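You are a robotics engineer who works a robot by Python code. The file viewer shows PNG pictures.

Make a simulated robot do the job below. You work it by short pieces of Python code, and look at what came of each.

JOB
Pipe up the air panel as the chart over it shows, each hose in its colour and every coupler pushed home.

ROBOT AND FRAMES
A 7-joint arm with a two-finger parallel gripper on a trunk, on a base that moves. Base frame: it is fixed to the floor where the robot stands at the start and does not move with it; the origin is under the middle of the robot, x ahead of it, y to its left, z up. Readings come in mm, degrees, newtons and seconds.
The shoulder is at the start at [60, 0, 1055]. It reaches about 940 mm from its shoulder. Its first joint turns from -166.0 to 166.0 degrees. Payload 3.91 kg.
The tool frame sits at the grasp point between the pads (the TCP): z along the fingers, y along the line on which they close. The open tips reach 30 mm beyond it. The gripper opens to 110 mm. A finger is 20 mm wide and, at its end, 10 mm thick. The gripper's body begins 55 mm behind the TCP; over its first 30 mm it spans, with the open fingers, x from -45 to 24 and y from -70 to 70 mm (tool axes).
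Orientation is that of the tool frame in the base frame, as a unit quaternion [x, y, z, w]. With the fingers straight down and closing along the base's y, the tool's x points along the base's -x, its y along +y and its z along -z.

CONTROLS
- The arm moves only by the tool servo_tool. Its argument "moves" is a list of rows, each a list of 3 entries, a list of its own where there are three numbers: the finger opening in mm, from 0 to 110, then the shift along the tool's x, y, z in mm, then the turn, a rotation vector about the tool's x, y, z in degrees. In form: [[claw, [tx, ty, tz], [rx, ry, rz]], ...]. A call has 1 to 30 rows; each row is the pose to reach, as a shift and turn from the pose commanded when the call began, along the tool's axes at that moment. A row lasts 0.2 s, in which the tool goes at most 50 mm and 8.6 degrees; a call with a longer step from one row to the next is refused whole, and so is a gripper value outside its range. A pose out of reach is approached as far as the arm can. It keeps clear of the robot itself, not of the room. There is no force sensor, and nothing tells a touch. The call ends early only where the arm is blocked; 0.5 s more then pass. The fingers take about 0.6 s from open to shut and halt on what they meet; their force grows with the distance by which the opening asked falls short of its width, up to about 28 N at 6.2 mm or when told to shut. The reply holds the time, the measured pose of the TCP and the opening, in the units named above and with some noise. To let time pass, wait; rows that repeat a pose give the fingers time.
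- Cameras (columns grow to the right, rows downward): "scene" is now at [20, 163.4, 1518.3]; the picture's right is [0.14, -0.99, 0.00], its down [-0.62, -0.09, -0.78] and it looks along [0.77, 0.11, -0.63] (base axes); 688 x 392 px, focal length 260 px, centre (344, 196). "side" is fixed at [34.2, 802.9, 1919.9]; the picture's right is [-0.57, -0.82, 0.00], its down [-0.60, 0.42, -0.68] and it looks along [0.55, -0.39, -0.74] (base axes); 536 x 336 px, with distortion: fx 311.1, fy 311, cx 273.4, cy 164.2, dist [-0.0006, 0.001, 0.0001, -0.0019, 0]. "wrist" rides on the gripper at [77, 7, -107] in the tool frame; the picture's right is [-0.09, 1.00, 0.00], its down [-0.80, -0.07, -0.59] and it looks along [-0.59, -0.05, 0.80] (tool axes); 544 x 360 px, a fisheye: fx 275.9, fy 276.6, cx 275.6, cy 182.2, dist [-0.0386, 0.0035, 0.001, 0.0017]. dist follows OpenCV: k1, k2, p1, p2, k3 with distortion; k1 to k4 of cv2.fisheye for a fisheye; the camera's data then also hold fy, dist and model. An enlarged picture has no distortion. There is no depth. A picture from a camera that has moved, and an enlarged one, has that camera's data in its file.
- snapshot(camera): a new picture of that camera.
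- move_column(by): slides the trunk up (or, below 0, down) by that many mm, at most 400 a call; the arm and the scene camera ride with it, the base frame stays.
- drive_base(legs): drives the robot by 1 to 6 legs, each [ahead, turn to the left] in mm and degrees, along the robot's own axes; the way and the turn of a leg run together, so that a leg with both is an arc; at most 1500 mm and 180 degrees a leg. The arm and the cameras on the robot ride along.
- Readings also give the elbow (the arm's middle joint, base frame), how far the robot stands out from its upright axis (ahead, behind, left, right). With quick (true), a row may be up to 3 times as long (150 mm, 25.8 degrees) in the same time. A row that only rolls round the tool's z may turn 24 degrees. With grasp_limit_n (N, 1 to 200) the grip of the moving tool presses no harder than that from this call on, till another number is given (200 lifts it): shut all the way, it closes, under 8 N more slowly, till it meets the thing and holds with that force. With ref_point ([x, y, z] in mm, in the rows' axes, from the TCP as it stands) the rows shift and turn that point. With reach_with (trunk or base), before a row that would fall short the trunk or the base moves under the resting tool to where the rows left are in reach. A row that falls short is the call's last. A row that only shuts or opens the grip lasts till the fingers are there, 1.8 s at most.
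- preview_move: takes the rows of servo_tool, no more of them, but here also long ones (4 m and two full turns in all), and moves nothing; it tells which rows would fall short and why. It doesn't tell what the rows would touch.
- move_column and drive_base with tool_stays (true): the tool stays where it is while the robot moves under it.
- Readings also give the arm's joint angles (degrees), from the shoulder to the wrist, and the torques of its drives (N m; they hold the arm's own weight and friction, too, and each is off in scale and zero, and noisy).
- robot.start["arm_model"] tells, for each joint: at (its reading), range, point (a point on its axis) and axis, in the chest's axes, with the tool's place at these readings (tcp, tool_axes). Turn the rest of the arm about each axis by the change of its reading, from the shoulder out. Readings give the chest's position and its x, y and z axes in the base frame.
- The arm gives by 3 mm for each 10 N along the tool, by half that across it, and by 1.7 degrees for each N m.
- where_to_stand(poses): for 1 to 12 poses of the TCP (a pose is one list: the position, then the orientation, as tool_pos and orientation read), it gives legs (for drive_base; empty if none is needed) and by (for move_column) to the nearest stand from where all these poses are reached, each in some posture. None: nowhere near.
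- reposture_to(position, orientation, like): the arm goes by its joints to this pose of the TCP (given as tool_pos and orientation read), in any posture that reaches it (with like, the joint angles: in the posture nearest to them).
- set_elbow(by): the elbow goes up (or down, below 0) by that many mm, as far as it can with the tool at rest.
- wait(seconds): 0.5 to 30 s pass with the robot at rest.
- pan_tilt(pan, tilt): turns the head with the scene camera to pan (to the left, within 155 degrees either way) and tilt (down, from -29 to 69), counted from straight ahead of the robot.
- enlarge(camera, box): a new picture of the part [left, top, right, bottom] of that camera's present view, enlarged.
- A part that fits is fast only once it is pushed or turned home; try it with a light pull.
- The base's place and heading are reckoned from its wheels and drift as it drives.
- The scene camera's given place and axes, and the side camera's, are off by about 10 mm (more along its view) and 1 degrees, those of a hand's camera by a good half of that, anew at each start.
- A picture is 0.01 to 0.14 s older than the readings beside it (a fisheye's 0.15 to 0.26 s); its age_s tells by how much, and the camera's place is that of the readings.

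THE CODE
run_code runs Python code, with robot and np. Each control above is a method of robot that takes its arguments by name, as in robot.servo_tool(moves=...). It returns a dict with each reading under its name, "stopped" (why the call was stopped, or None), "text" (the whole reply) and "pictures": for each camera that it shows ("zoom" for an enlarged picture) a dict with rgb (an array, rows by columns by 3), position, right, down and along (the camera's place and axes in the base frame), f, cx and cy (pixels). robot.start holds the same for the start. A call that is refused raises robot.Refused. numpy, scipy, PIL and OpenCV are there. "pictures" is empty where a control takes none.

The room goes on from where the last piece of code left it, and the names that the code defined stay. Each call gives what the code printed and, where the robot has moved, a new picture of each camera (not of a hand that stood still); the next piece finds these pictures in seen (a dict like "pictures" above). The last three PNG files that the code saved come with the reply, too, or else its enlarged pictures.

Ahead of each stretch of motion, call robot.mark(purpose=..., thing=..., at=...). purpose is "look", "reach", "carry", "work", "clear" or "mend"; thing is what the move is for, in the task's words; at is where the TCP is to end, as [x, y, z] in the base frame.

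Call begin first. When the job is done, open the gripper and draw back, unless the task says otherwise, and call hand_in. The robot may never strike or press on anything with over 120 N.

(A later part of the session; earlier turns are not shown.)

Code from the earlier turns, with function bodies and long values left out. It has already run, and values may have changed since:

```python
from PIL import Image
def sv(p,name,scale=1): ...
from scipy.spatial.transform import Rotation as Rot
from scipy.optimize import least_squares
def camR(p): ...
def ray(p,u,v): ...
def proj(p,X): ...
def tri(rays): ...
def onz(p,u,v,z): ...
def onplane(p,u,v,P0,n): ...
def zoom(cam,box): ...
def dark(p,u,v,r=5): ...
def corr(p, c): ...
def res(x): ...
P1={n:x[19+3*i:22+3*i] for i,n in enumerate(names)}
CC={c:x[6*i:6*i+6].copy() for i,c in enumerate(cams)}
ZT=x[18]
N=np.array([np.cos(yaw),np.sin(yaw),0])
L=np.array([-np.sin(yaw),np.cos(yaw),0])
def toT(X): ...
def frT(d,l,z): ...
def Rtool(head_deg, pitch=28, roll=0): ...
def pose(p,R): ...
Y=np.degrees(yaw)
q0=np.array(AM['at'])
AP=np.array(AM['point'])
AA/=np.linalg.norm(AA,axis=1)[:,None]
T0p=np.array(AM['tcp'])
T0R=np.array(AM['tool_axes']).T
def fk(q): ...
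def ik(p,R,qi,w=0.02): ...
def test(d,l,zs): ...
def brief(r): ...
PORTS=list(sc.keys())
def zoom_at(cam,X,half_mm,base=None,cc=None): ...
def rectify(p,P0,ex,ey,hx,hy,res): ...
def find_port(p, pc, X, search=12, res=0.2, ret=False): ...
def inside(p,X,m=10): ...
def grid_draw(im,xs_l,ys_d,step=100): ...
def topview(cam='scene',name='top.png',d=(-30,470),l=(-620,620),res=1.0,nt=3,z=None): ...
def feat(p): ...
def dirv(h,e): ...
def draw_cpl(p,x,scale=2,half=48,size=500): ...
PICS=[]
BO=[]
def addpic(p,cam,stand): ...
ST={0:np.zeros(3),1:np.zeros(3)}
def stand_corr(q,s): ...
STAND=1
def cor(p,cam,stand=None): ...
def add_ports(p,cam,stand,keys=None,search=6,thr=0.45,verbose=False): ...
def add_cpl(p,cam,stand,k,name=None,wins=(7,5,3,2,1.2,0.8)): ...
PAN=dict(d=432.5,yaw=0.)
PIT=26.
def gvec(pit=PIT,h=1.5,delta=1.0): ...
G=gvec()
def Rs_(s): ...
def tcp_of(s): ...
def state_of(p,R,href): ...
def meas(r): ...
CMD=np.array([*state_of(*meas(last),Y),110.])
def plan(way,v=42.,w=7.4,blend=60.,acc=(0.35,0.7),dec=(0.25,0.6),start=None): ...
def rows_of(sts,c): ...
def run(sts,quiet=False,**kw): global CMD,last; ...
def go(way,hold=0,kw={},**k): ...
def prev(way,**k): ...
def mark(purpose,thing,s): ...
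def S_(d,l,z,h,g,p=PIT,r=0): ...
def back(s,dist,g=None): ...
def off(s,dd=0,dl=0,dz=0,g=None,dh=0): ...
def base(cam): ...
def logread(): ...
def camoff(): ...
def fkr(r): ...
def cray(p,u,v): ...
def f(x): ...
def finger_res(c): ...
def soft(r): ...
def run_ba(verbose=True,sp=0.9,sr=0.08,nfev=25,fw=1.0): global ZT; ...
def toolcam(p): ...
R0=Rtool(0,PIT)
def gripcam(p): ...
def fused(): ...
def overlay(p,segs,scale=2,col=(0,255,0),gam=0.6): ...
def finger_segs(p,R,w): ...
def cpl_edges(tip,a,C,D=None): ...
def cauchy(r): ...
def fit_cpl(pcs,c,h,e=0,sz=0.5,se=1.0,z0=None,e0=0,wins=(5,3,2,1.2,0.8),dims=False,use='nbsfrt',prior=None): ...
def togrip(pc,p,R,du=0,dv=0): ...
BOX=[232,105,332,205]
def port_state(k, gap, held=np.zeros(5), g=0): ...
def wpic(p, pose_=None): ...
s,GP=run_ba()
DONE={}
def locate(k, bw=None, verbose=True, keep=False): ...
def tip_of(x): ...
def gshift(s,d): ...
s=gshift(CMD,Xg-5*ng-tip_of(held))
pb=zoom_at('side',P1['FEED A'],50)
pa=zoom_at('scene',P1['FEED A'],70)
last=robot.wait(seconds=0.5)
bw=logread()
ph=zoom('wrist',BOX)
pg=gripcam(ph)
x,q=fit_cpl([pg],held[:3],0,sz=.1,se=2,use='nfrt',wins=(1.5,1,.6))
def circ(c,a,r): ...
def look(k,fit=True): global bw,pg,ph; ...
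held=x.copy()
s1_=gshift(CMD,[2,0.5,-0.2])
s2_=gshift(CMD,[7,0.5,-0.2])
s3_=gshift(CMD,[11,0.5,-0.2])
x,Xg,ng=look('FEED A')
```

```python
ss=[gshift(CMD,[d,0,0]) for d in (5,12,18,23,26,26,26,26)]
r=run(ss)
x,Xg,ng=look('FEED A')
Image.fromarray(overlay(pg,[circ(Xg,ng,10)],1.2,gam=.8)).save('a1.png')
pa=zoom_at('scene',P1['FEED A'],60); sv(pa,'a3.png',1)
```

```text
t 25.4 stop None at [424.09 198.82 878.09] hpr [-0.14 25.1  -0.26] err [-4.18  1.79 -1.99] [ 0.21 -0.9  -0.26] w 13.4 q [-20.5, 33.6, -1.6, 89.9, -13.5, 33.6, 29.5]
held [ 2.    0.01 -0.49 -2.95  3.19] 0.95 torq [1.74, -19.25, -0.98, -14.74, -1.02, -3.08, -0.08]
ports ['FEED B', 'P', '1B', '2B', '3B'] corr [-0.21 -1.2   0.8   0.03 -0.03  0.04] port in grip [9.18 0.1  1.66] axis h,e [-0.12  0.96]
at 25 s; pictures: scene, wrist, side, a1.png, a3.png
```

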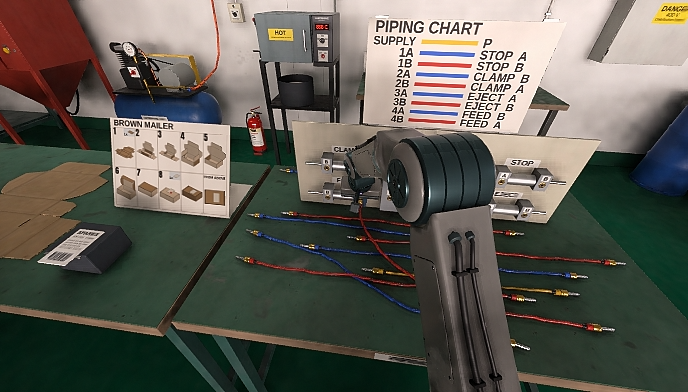

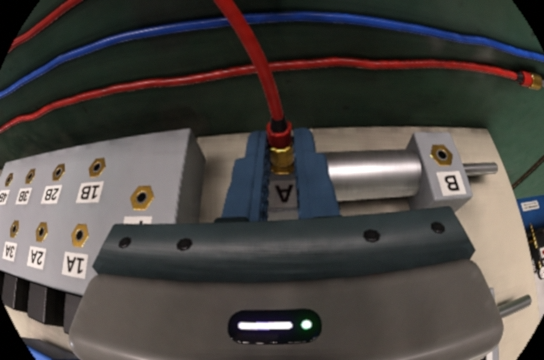

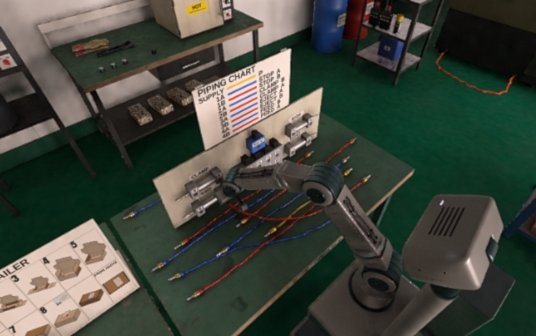

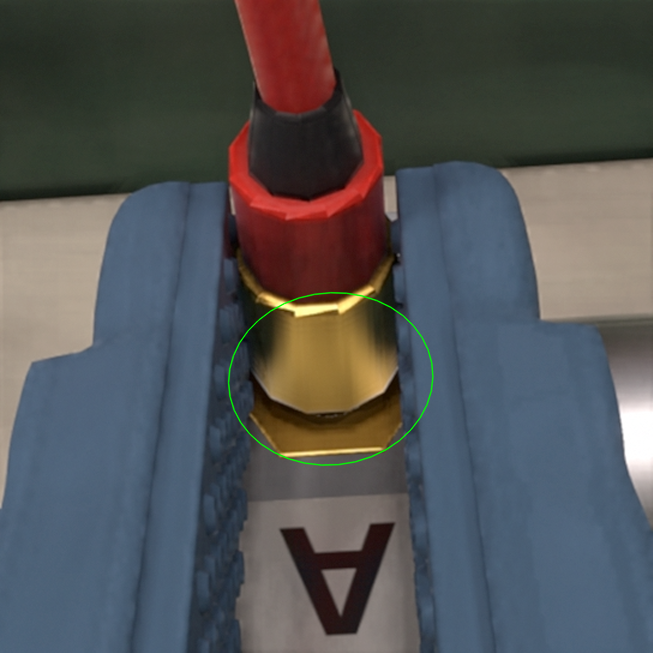

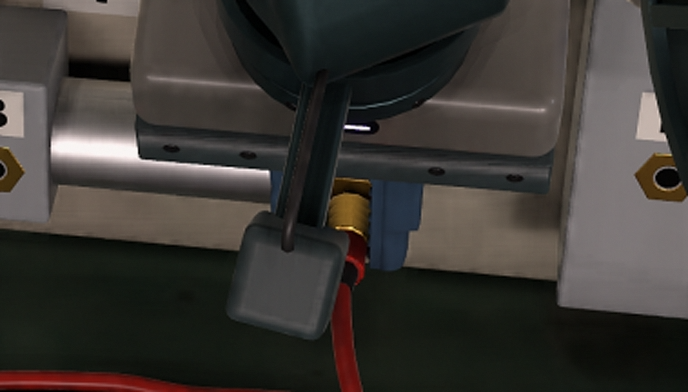

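```python
ss=[gshift(CMD,[d,0,0]) for d in (3,6,7,7,7,7)]
r=run(ss)
x,Xg,ng=look('FEED A')
Image.fromarray(overlay(pg,[circ(Xg,ng,10)],1.2,gam=.8)).save('a1.png')
```

```text
t 26.7 stop None at [428.16 197.17 879.28] hpr [-0.25 24.75 -0.22] err [-7.11  0.18 -0.8 ] [ 0.09 -1.25 -0.22] w 13.4 q [-20.1, 34.3, -1.4, 88.6, -13.2, 34.5, 29.1]
held [ 1.43 -0.12 -0.49  1.41  3.51] 0.99 torq [2.57, -19.76, -1.9, -18.1, -1.56, -4.82, -0.11]
ports ['FEED B', 'P', '1B', '2B', '3B'] corr [ 0.26 -1.38  0.68  0.04 -0.    0.  ] port in grip [5.51 0.11 1.49] axis h,e [-0.02  1.24]
at 27 s; pictures: scene, wrist, side, a1.png
```

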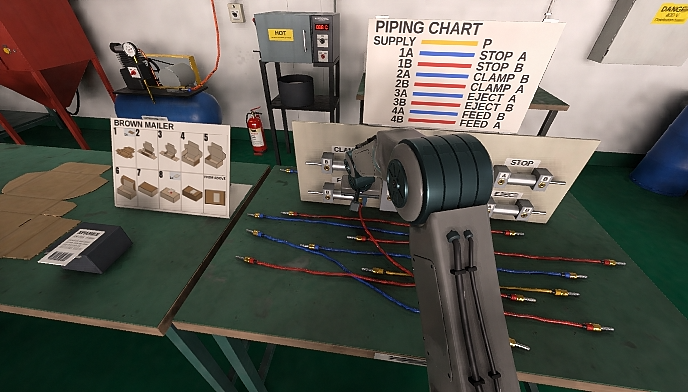

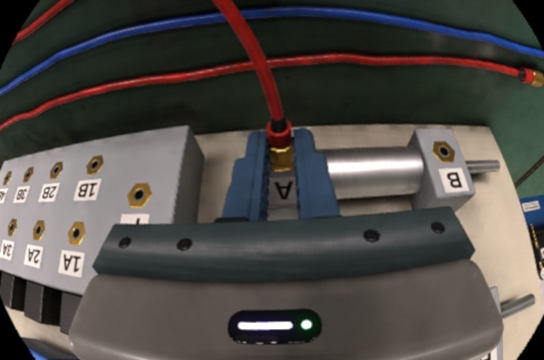

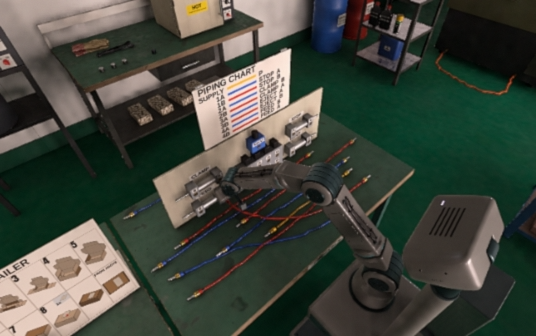

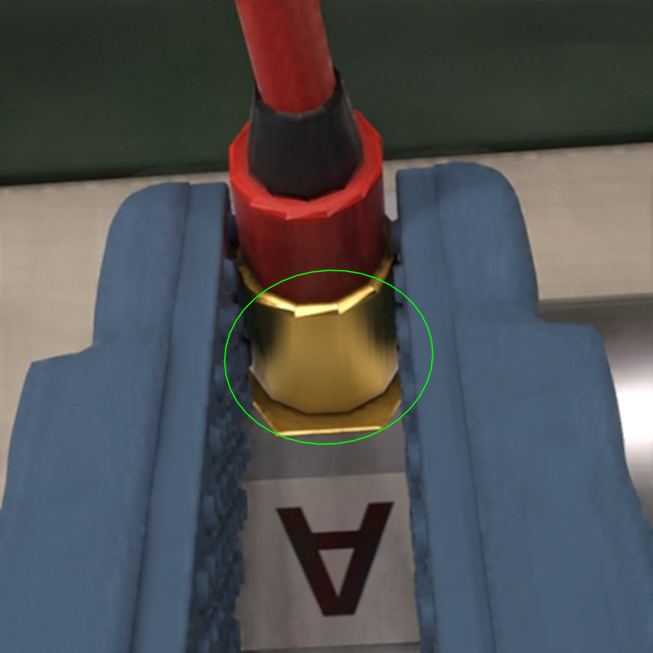

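```python
ss=[gshift(CMD,[d,0,0]) for d in (3,5,5,5,5)]
r=run(ss)
x,Xg,ng=look('FEED A')
Image.fromarray(overlay(pg,[circ(Xg,ng,10)],1.2,gam=.8)).save('a1.png')
pa=zoom_at('scene',P1['FEED A'],45); sv(pa,'a3.png',1)
```

```text
t 27.8 stop None at [428.14 197.12 879.25] hpr [-0.16 24.27 -0.33] err [-12.13   0.16  -0.83] [ 0.18 -1.73 -0.33] w 13.4 q [-19.9, 34.7, -1.2, 87.9, -13.0, 35.2, 28.8]
held [ 2.39 -0.01 -0.49 -3.92  3.71] 0.96 torq [3.42, -20.24, -2.44, -22.41, -2.02, -6.94, -0.14]
ports ['FEED B', 'P', '1B', '2B', '3B'] corr [ 0.06 -1.58  0.21  0.05 -0.    0.02] port in grip [5.48 0.09 1.49] axis h,e [0.   1.67]
at 28 s; pictures: scene, wrist, side, a1.png, a3.png
```

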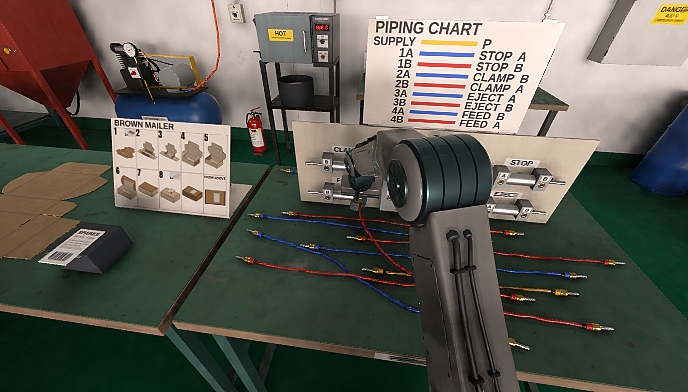

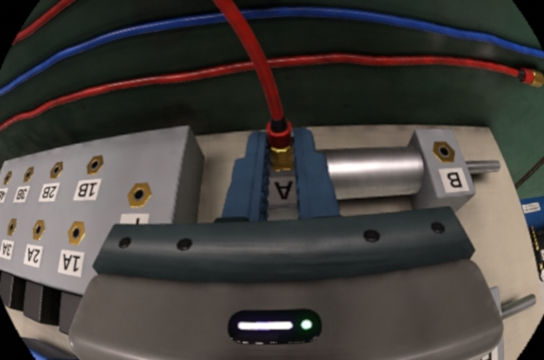

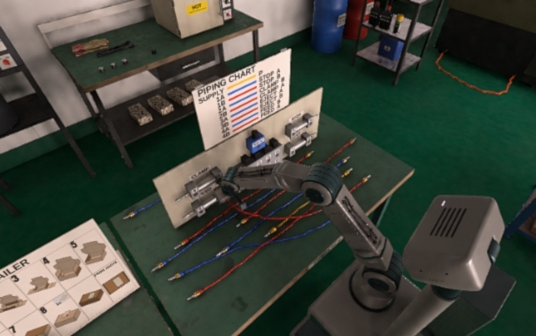

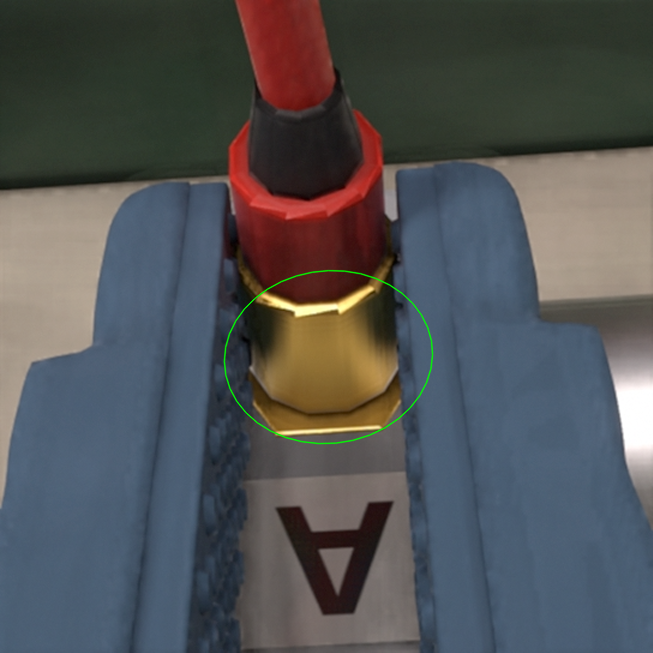

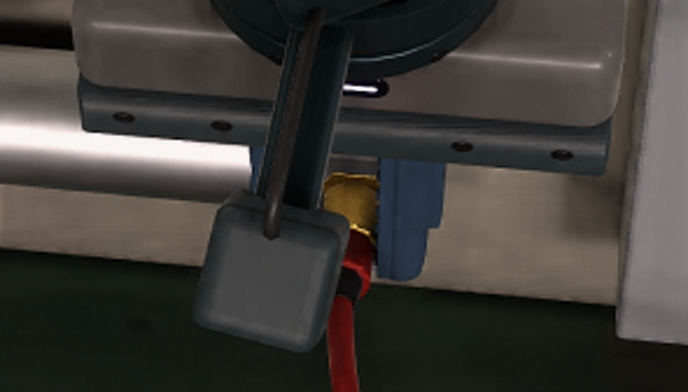

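```python
mark('work','light pull on the coupler in FEED A',gshift(CMD,[-16,0,0]))
ss=[gshift(CMD,[d,0,0]) for d in (-6,-12,-15,-16.5,-16.5,-16.5,-16.5)]
r=run(ss)
x,Xg,ng=look('FEED A')
Image.fromarray(overlay(pg,[circ(Xg,ng,10)],1.2,gam=.8)).save('a1.png')
```

```text
t 29.3 stop None at [428.23 197.65 879.11] hpr [-0.04 26.19  0.12] err [ 4.46  0.59 -0.97] [0.31 0.19 0.12] w 13.4 q [-20.9, 33.4, -2.1, 90.6, -14.0, 31.9, 30.0]
held [ 1.37 -0.2  -0.49  0.21  3.02] 0.98 torq [0.21, -17.48, 0.41, -6.54, -0.15, 1.07, -0.07]
ports ['FEED B', 'P', '1B', '2B', '3B'] corr [-0.2  -1.05  0.64  0.03 -0.1   0.03] port in grip [5.57 0.12 1.43] axis h,e [-0.18 -0.17]
at 29 s; pictures: scene, wrist, side, a1.png
```

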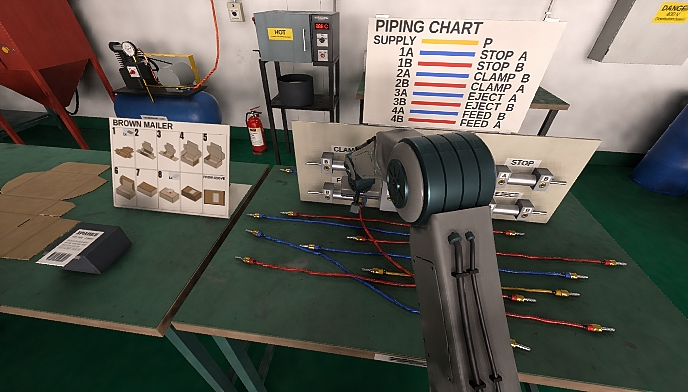

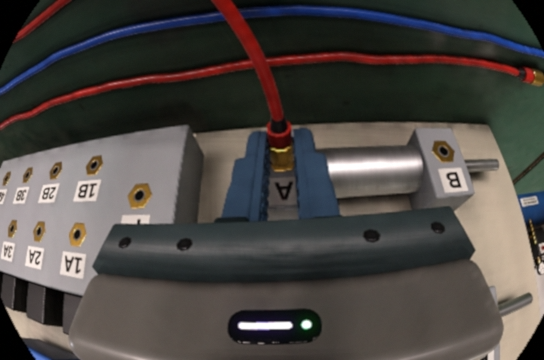

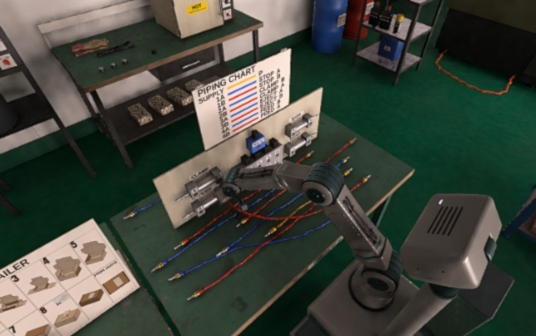

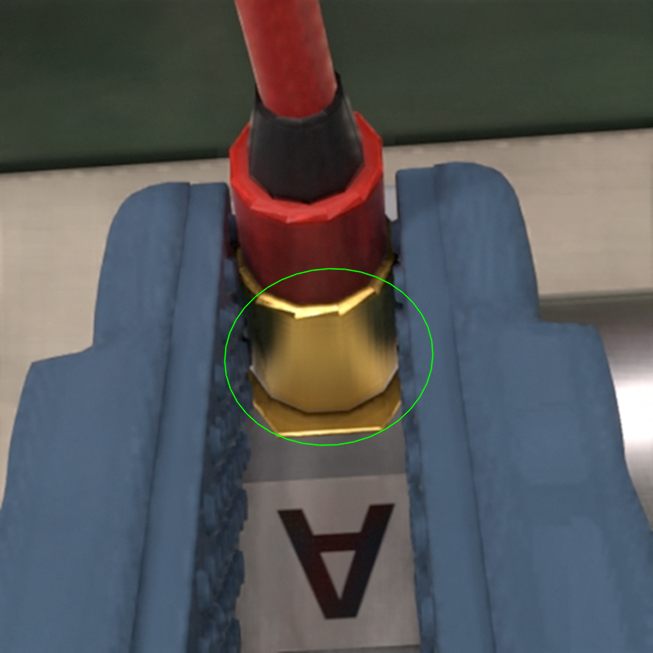

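```python
DONE['FEED A']='red'
topview('scene','a1.png'); topview('side','a2.png')
```

```text
at 29 s; pictures: a1.png, a2.png
```

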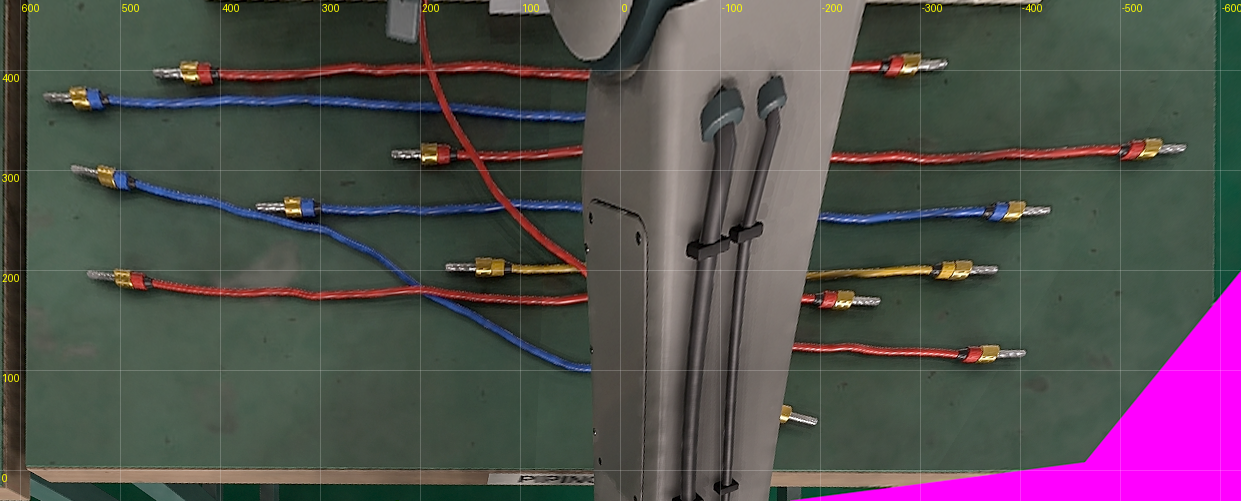

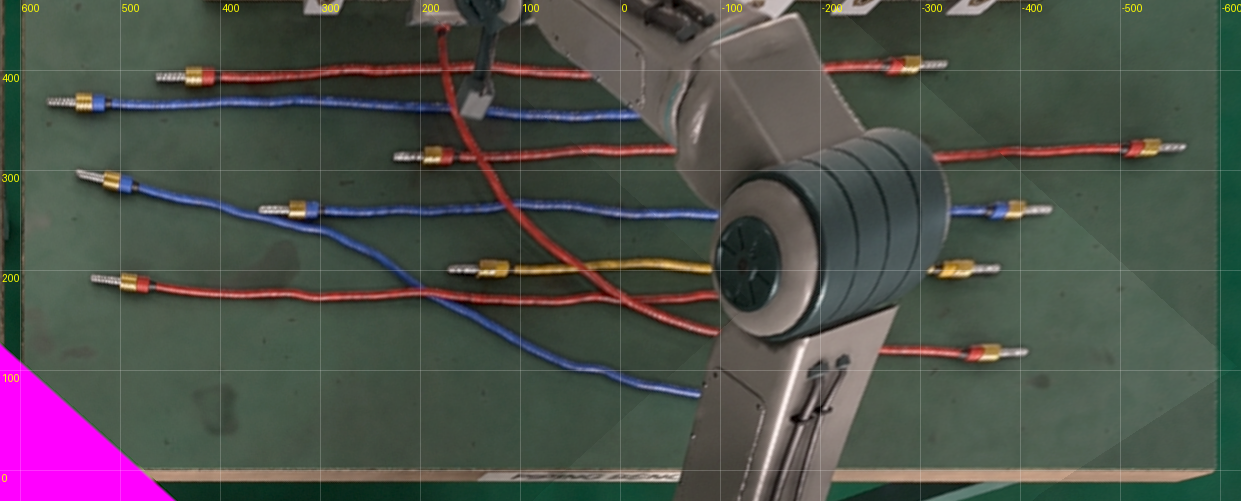

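```python
keepg=[g for g in GP if g[0]=='wrist'][:2]
BO[:]=[o for o in BO if PICS[o[1]]['cam']!='wrist' or PICS[o[1]]['grp'] in keepg]
locate('FEED A',keep=True)
s,GP=run_ba()
def find_cpl(d,l,h,camsu=('scene','side'),z=None,sz=.3,se=.5,e=0,show=True):
    c=frT(d,l,ZT+7.3 if z is None else z); pcs=[]
    for cam in camsu:
        b=base(cam); p=zoom_at(cam,c,55,wpic(b) if cam=='wrist' else b); pcs.append(cor(wpic(p) if cam=='wrist' else p,cam))
    x,q=fit_cpl(pcs,c,Y+h,e,sz=sz,se=se,e0=e,wins=(7,5,3,2,1.2,.8),use='nbsfret')
    print('coupler',toT(x[:3]),'h',round(x[3]-Y,1),'e',round(x[4],1),'q',round(q,2))
    if show: Image.fromarray(np.hstack([draw_cpl(p,x,size=330) for p in pcs])).save('a1.png')
    return x
xw=find_cpl(117,-369,-91)
```

```text
ports ['FEED B', 'P', '1B', '2B', '3B'] corr [-0.2  -1.05  0.64  0.03 -0.1   0.03] port in grip [5.57 0.12 1.43] axis h,e [-0.18 -0.17]
cost 27.1 n 425 15
scene [ 3.28 -2.04  5.35  1.04  1.01  0.  ] [1.31 1.25 1.35 0.09 0.11 0.1 ]
side [ 3.12 -2.83  4.88  0.74 -0.66 -0.12] [2.35 1.71 2.34 0.08 0.12 0.12]
wrist [-2.21  2.96 -1.52  0.04 -0.5  -0.65] [0.34 0.35 0.74 0.09 0.1  0.09]
ST {0: array([ 0.01,  3.96, -0.23]), 1: array([0., 0., 0.])} ZT,pd,pyaw [818.35 431.68  -0.29] [1.23 1.07 0.13]
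pose noise rms [0.24 0.41 0.25 0.02 0.02 0.02]
coupler [ 115.09 -364.56  825.86] h -90.0 e 0.9 q 0.78
at 29 s; pictures: a1.png
```

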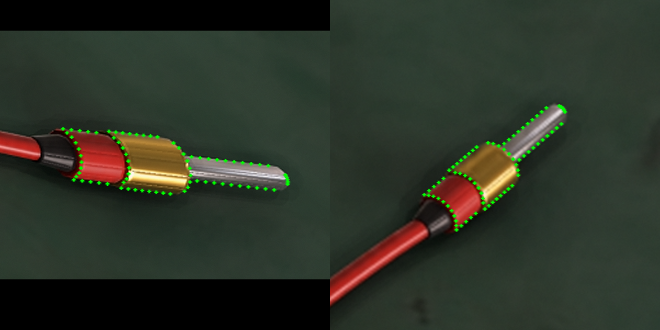

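```python
ZC=826.7   # height of a lying coupler's axis in tool readings
GT=np.array([2.0,0,0.7])   # where the coupler should sit in the grip frame
def grasp_state(xw,g=30,z=None):
    s=np.array([*xw[:3],xw[3],PIT,0,g],float); s[2]=ZC if z is None else z
    return gshift(s,-GT)
def release_rows(un=4.5,g=30):
    s=gshift(CMD,[un,0,0]); s2=s.copy(); s2[6]=g
    return [s2,s2]
def depart(way,un=4.5,g=30,hold=3,**k):
    rr=release_rows(un,g); a=back(rr[-1],45); 
    return run(rr+list(plan([a]+way,start=rr[-1],**k))+[way[-1]]*hold)
def see_lying(xw,z=None,sz=.05,se=1.0,e0=1.0,name='a1.png'):
    global bw
    bw=logread(); p=wpic(zoom_at('wrist',xw[:3],42,wpic(bw))); pc=cor(p,'wrist'); z=ZC if z is None else z
    x,q=fit_cpl([pc],np.array([*xw[:2],z]),xw[3],e0,e0=e0,sz=sz,se=se,wins=(5,3,2,1.2,.8),use='nbsfrt')
    print('seen',toT(x[:3]),'h',round(x[3]-Y,1),'e',round(x[4],1),'q',round(q,2),'shift',toT(x[:3])-toT(xw[:3]))
    Image.fromarray(draw_cpl(pc,x,size=500,half=40)).save(name); return x
def pose_err():
    t,R=fused(); return t+R@G-CMD[:3]
tgt=grasp_state(xw)
mark('clear','red coupler in FEED A',back(CMD,45)); rr=release_rows(); 
a=back(rr[-1],50); mid=S_(250,-60,990,-40,34); pre=back(tgt,45,34); ab=back(tgt,110,34)
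sts=plan([a,off(a,dd=-50,dz=60,dl=-30,dh=-5),ab,pre],start=rr[-1],blend=[25,70,50])
run(rr+list(sts[:3]),quiet=True) if False else None
mark('reach','other end of the red hose',tgt)
r=run(rr+list(sts)+[pre]*3)
x=see_lying(xw); print(pose_err())
pb=zoom_at('side',P1['FEED A']-15*N,40); sv(pb,'a2.png',1.2)
```

```text
t 34.2 stop None at [ 116.12 -343.96  865.14] hpr [-89.91  25.96  -0.08] err [ 1.02 -1.13 -1.31] [ 0.11 -0.04 -0.08] w 33.0 q [8.4, 18.8, -34.5, 122.0, -20.6, 26.9, 67.4]
seen [ 114.07 -364.25  826.7 ] h -91.0 e 1.2 q 0.96 shift [-1.03  0.3   0.83]
[ 1.12 -0.57 -1.71]
at 34 s; pictures: scene, wrist, side, a1.png, a2.png
```

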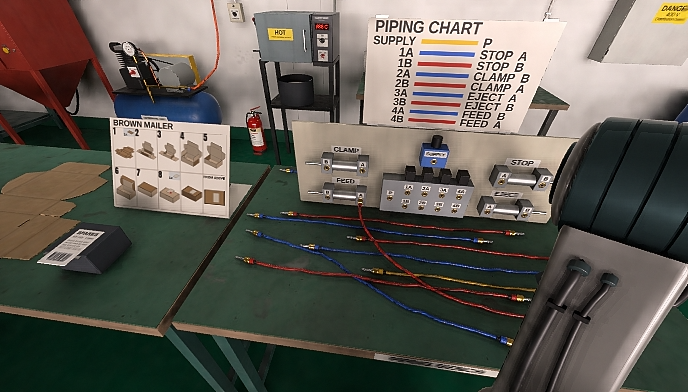

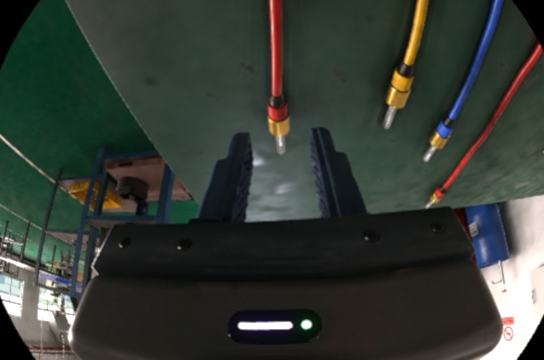

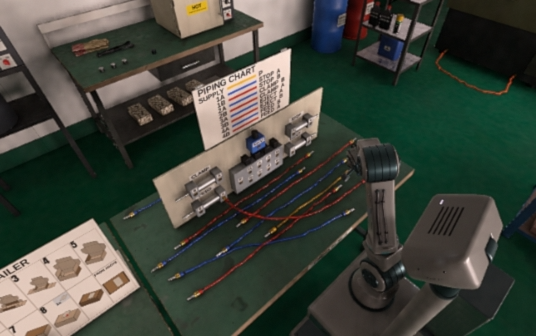

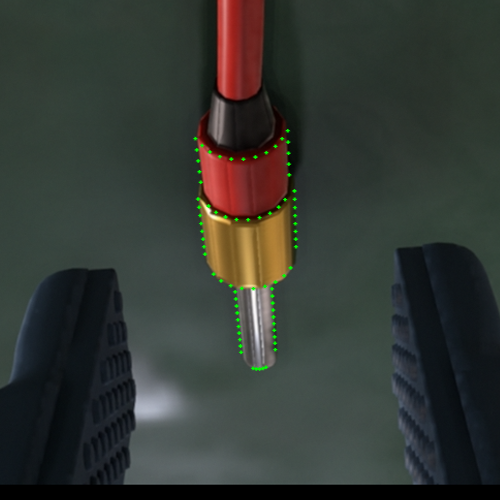

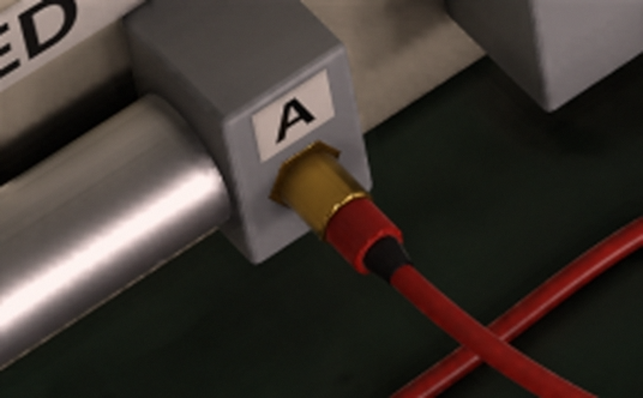

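```python
def pick(x,z=None,g=28,pit=None):
    t=grasp_state(x,g,z); t[:3]-=pose_err()
    c=t.copy(); c[6]=0
    r=run(list(plan([t],v=22))+[t,c,c,c]); return r
def see_held(z=None,name='a1.png',x0=None,use='nfrt'):
    global bw,ph,pg
    bw=logread(); ph=zoom('wrist',BOX); pg=gripcam(ph)
    if z is None:
        t,R=fused(); z=ZC-(t+R@G)[2]
    x0=np.array([GT[0],0,z,0,1.5]) if x0 is None else x0
    x,q=fit_cpl([pg],np.array([*x0[:2],z]),x0[3],x0[4],e0=x0[4],sz=.05,se=2,use=use,wins=(3,2,1,.6),prior=lambda x:[x[3]/1.,x[1]/.3]); print('held',x,round(q,2),'tip',tip_of(x))
    if name: Image.fromarray(draw_cpl(pg,x,size=500,half=28)).save(name)
    return x
r=pick(x); held=see_held(); print(pose_err())
```

```text
t 36.5 stop None at [ 115.21 -362.29  828.58] hpr [-90.86  26.09  -0.21] err [ 2.15 -0.74  0.87] [ 0.17  0.09 -0.21] w 13.3 q [12.6, 24.8, -32.9, 121.5, -18.2, 21.2, 66.0]
held [ 2.18 -0.03 -1.56 -0.98  1.91] 0.93 tip [38.15 -0.64 -0.36]
[ 1.59 -0.84  0.55]
at 37 s; pictures: scene, wrist, side, a1.png
```

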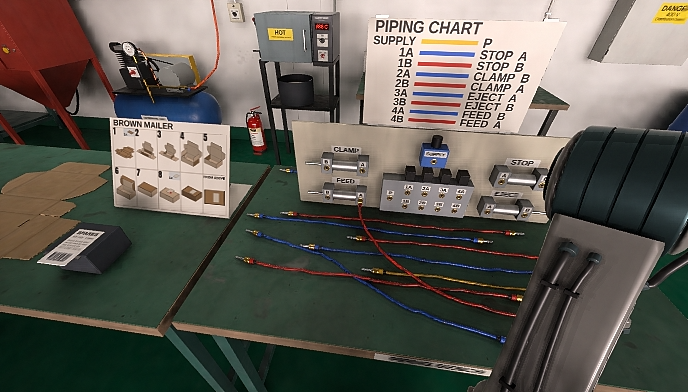

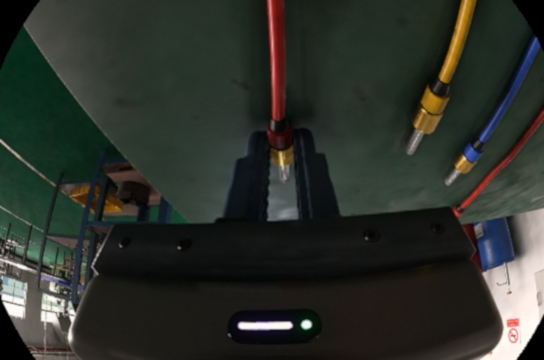

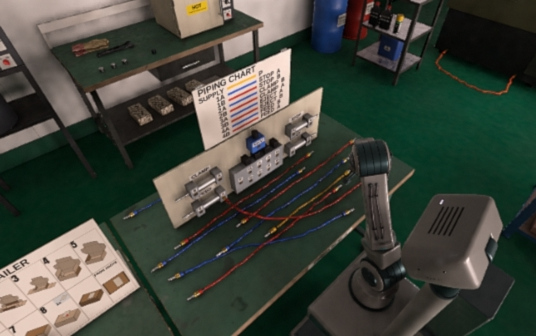

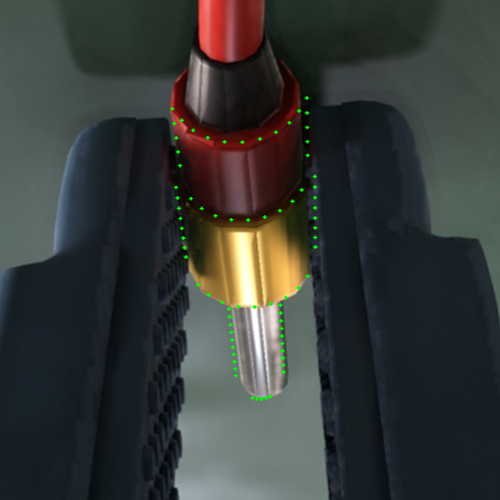

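```python
print(last['text'])
def jac(q):
    R=np.eye(3); t=np.zeros(3); ax=[];pt=[]
    for i in range(7):
        ax.append(R@AA[i]); pt.append(R@AP[i]+t)
        Ri=Rot.from_rotvec(AA[i]*np.radians(q[i]-q0[i])).as_matrix(); t=R@(AP[i]-Ri@AP[i])+t; R=R@Ri
    p=R@T0p+t; Rt=R@T0R; return np.array(ax),np.array(pt),p,Rt
def greg(q):
    ax,pt,p,Rt=jac(np.array(q)); ms=[(1,pt[3]),(3,pt[5]),(3,(pt[3]+pt[5])/2),(6,p-100*Rt[:,2]),(6,p-100*Rt[:,2]+50*Rt[:,0])]
    return np.array([[(np.cross(ax[j],c-pt[j])[2]*9.81e-3 if j<=k else 0) for k,c in ms] for j in range(7)])
FREE=[([30.1,-12.2,22.0,79.6,4.9,111.6,-6.8],[0.25,-3.44,0.26,-8.15,-0.03,0.2,-0.07]),([-0.2,-1.3,30.6,123.5,30.2,45.1,-71.2],[-0.02,-6.86,0.86,-9.1,0.27,0.05,-0.02]),([-22.5,30.4,-3.0,95.8,-14.9,30.1,31.9],[0.44,-18.42,0.29,-10.31,-0.33,-0.73,-0.03])]
def gfit():
    A=np.vstack([greg(q) for q,t in FREE]); b=np.concatenate([t for q,t in FREE]); m=np.linalg.lstsq(np.vstack([A,0.02*np.eye(5)]),np.r_[b,np.zeros(5)],rcond=None)[0]; return m,A@m-b
GM,e=gfit(); print(GM,e)
def force(r=None):
    r=r or last; q=np.array(r['joint angles']); ax,pt,p,Rt=jac(q); dt=np.array(r['joint torques'])-greg(q)@GM
    J=np.cross(ax,p+Rt@G-pt)/1000; w=1/np.array([.5,.7,.5,.5,.2,.2,.1]); F=np.linalg.lstsq(J*w[:,None],-dt*w,rcond=None)[0]
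    F=np.array(r['chest axes']).T@F; return np.array([F@N,F@L,F[2]])
print('force on hand',force())
Image.new('RGB',(8,8)).save('a1.png')
```

```text
clock: 36.5
tool_pos: [564.9, -50.2, 853.9]
orientation: [0.65, 0.726, -0.152, 0.167]
gripper_width: 13.3
joint angles: [12.6, 24.8, -32.9, 121.5, -18.2, 21.2, 66.0]
joint torques: [0.23, -12.17, -1.04, -6.57, -0.2, 0.01, -0.07]
elbow: [390.8, 228.0, 1290.2]
joints allow a turn about the tool's z of: [180.0, -280.0]
trunk travel left (down, up): [-400.0, 210.0]
robot x, y, heading: [148.0, 255.6, 7.5]
stands out: [433.0, 251.0, 258.0, 381.0]
chest position: [147.3, 257.5, 953.5]
chest axes: [[0.9918, 0.1281, 0.0], [-0.1281, 0.9918, 0.0], [0.0, 0.0, 1.0]]
head pan, tilt: [7.8, 39.0]
[ 13.72  10.35 -23.87   3.05   1.11] [-0.25 -1.29 -0.6   0.87 -0.03  0.34  0.07  0.02 -1.21 -0.94  0.3   0.66 -0.49  0.02 -0.44 -0.13 -0.71  1.32 -0.04 -0.45  0.03]
force on hand [ 1.   -1.61  0.31]
at 37 s; pictures: a1.png
```

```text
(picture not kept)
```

```python
HP=Y+PAN['yaw']
def port_state(k,gap,held,g=0):
    s=np.array([0,0,0,HP,PIT,0,g],float); tip=Rs_(s)@R0.T@tip_of(held); s[:3]=P1[k]-gap*dirv(HP,0)-tip; return s
ERR=np.array([0.8,0.8,-1.5])
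held[2]=0; held[0]=-0.5
pre=port_state('4B',9,held); pre[:3]-=ERR
mark('carry','red hose to 4B',port_state('4B',0,held))
up=off(CMD,dd=25,dl=15,dz=100,dh=12); mid=off(pre,dd=-70,dl=-25,dz=65,dh=-12); near=off(pre,dd=-25,dz=5)
r=go([up,mid,near,pre],blend=[70,60,20],hold=3)
FREE.append((r['joint angles'],r['joint torques']))
held=see_held(z=0,x0=held); Xg,ng,ok=locate('4B',bw,keep=True); print(pose_err())
Image.fromarray(overlay(pg,[circ(Xg,ng,3.8),circ(tip_of(held)-1.2*ng,ng,3.2)],1.2,gam=.8)).save('a1.png')
pa=zoom_at('scene',CMD[:3],45); sv(pa,'a2.png',1); pb=zoom_at('side',CMD[:3],45); sv(pb,'a3.png',1)
```

```text
t 40.4 stop None at [ 385.66 -102.98  869.64] hpr [-0.48 26.28 -0.26] err [-0.14  0.41 -1.43] [-0.19  0.28 -0.26] w 13.3 q [18.4, 26.6, 6.0, 104.1, 7.0, 24.0, -18.8]
held [-0.56  0.06 -0.    0.03  1.83] 0.98 tip [35.42  0.08  1.15]
ports ['P', '1B', '2B', '3B', 'EJECT A', 'EJECT B'] corr [-0.39 -0.09 -0.24 -0.    0.09 -0.07] port in grip [44.84  0.41  1.2 ] axis h,e [ 0.06 -0.25]
[ 0.82 -0.08 -1.72]
at 40 s; pictures: scene, wrist, side, a1.png, a2.png, a3.png
```

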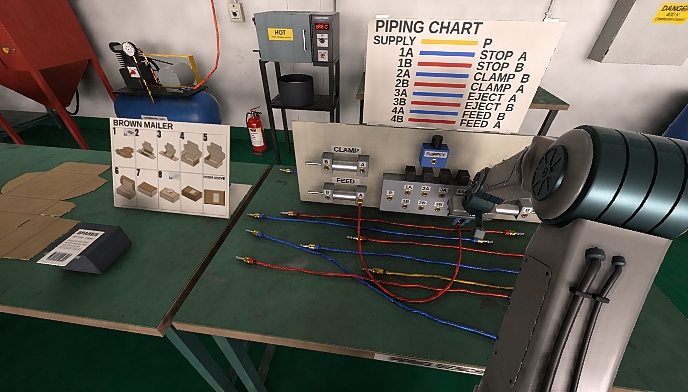

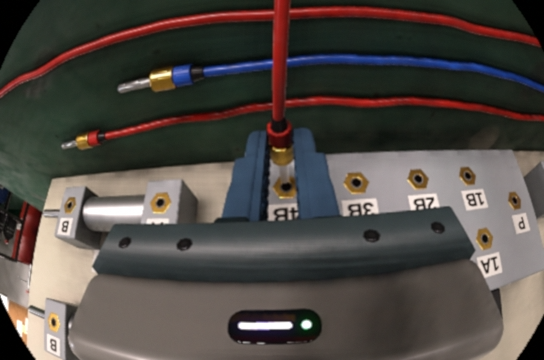

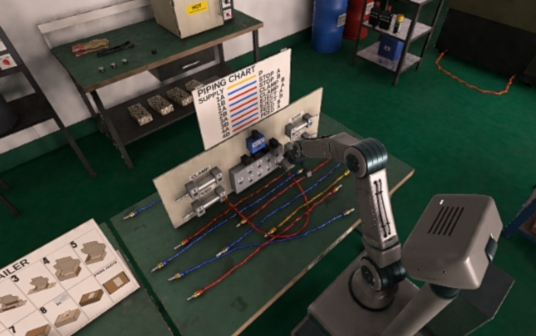

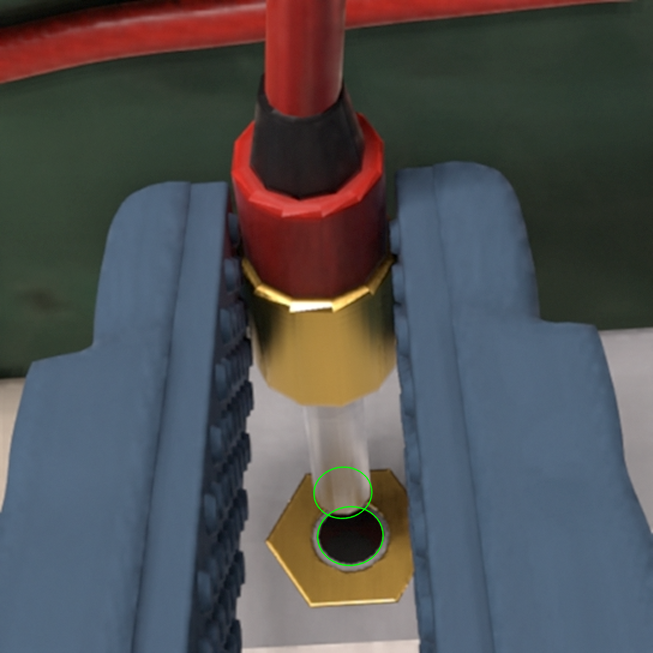

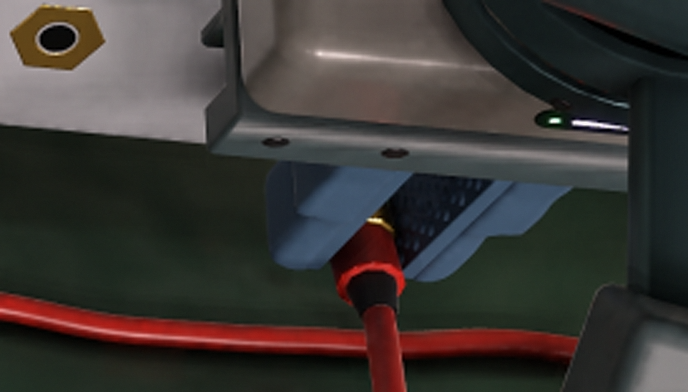

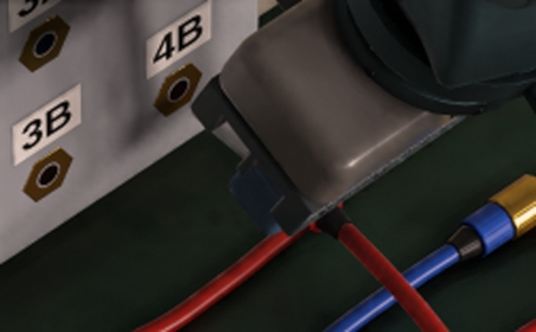

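```python
mark('work','push the red coupler into 4B',port_state('4B',-30,held))
d=Xg-tip_of(held)
ss=[gshift(CMD,[a,d[1],d[2]-0.3]) for a in (4,10,15,18,18,18)]
r=run(ss)
held=see_held(z=0,x0=held,name=None,use='nfr'); Xg,ng,ok=locate('4B',bw); print(pose_err(),last['joint torques'])
Image.fromarray(overlay(pg,[circ(Xg,ng,3.8)],1.2,gam=.8)).save('a1.png')
```

```text
t 41.7 stop None at [ 403.82 -102.05  871.14] hpr [-0.59 26.28 -0.23] err [0.02 1.1  0.32] [-0.3   0.28 -0.23] w 13.4 q [17.2, 28.6, 5.3, 100.6, 6.4, 25.5, -17.6]
held [-0.37  0.05  0.   -0.04  2.82] 0.97 tip [35.59  0.02  1.77]
ports ['1B', '2B', '3B', 'EJECT A', 'EJECT B'] corr [-0.7  -0.7  -0.41  0.03  0.04 -0.04] port in grip [28.44 -0.09  0.8 ] axis h,e [ 0.19 -0.2 ]
[-0.35  0.4  -0.44] [-0.24, -15.1, 1.65, -8.68, 0.13, -0.65, -0.09]
at 42 s; pictures: scene, wrist, side, a1.png
```

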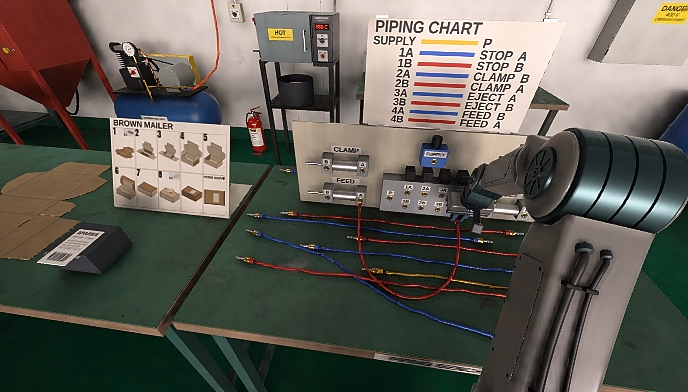

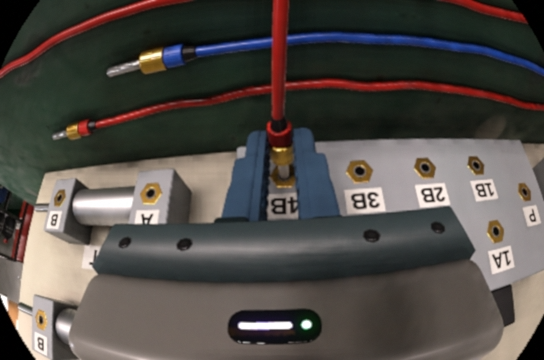

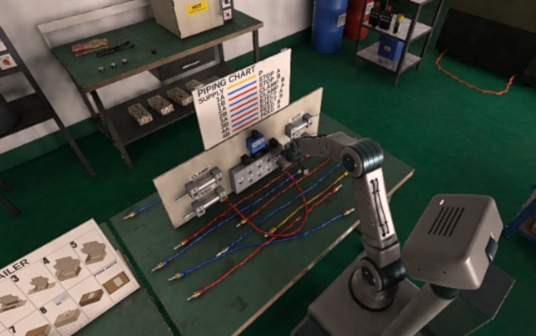

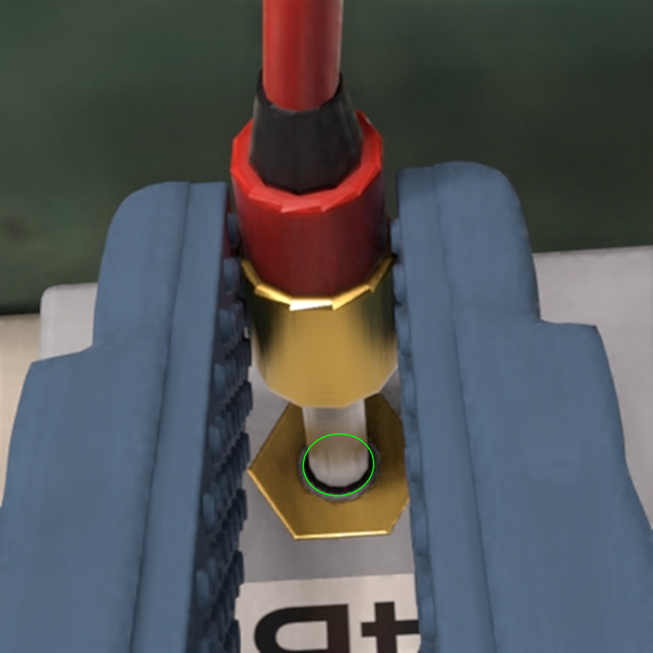

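```python
ss=[gshift(CMD,[a,0,-0.2]) for a in (7,15,22,27,31,33,33,33)]
r=run(ss)
x=see_held(z=0,x0=held,name=None,use='fr'); Xg,ng,ok=locate('4B',bw); print(pose_err(),last['joint torques'],force())
Image.fromarray(overlay(pg,[circ(Xg,ng,10)],1.2,gam=.8)).save('a1.png')
```

```text
t 43.4 stop None at [ 426.6  -104.08  870.36] hpr [-0.31 24.65  0.04] err [-10.2   -0.76  -0.26] [-0.03 -1.35  0.04] w 13.4 q [15.5, 32.2, 4.2, 93.7, 5.4, 30.3, -16.1]
held [1.05 0.24 0.   0.22 3.9 ] 0.93 tip [36.97  0.38  2.45]
ports ['1B', '2B', '3B', 'EJECT A', 'EJECT B'] corr [-0.47 -0.75 -0.56  0.02 -0.01 -0.08] port in grip [ 5.84 -0.02 -0.13] axis h,e [-0.01  1.31]
[-10.49  -1.08   0.86] [-1.31, -16.11, 2.35, -19.35, 0.6, -6.17, -0.04] [-28.69   2.52   5.95]
at 43 s; pictures: scene, wrist, side, a1.png
```

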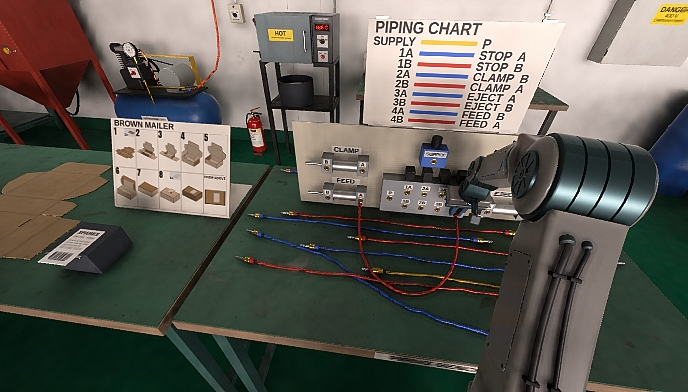

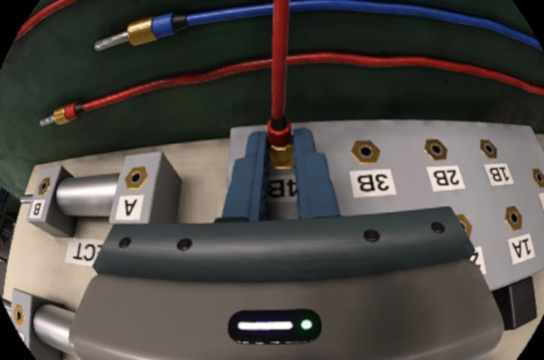

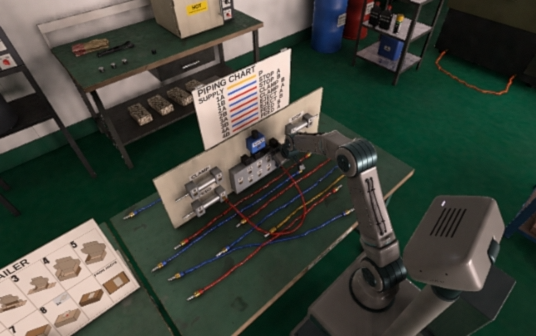

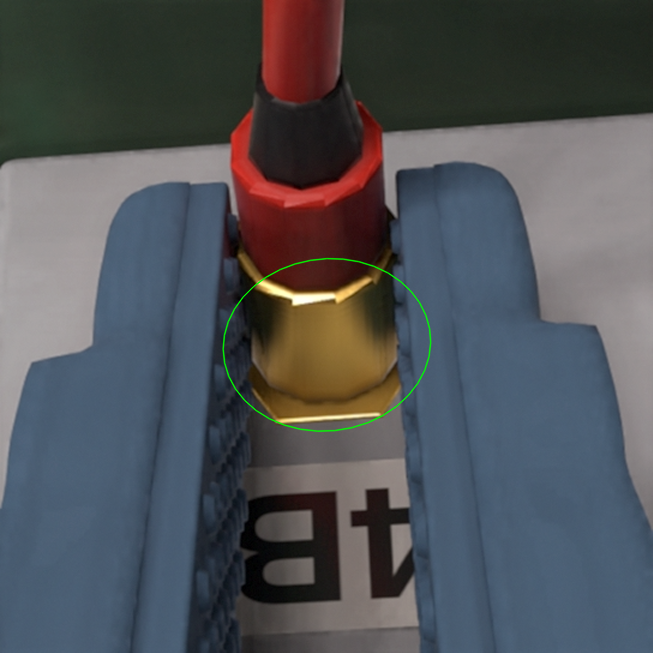

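```python
def pull(k,over=10.2,extra=4.5):
    mark('work','light pull on the coupler in '+k,gshift(CMD,[-over-extra,0,0]))
    ss=[gshift(CMD,[-d,0,0]) for d in (over*.6,over+1,over+extra,over+extra,over+extra)]
    r=run(ss); bw=logread(); Xg,ng,ok=locate(k,bw); print('pull',pose_err(),force()); return Xg
Xg=pull('4B')
topview('scene','a1.png'); topview('side','a2.png')
```

```text
t 44.5 stop None at [ 425.64 -102.35  871.3 ] hpr [-0.34 26.5  -0.19] err [3.54 0.89 0.68] [-0.06  0.5  -0.19] w 13.4 q [16.3, 31.0, 4.9, 96.2, 6.0, 27.0, -16.9]
ports ['1B', '2B', '3B', 'EJECT A', 'EJECT B'] corr [-0.62 -0.41 -0.45  0.01 -0.01 -0.05] port in grip [ 5.88 -0.13 -0.29] axis h,e [ 0.01 -0.55]
pull [3.76 0.92 0.59] [ 9.42 -1.27  3.54]
at 45 s; pictures: scene, wrist, side, a1.png, a2.png
```

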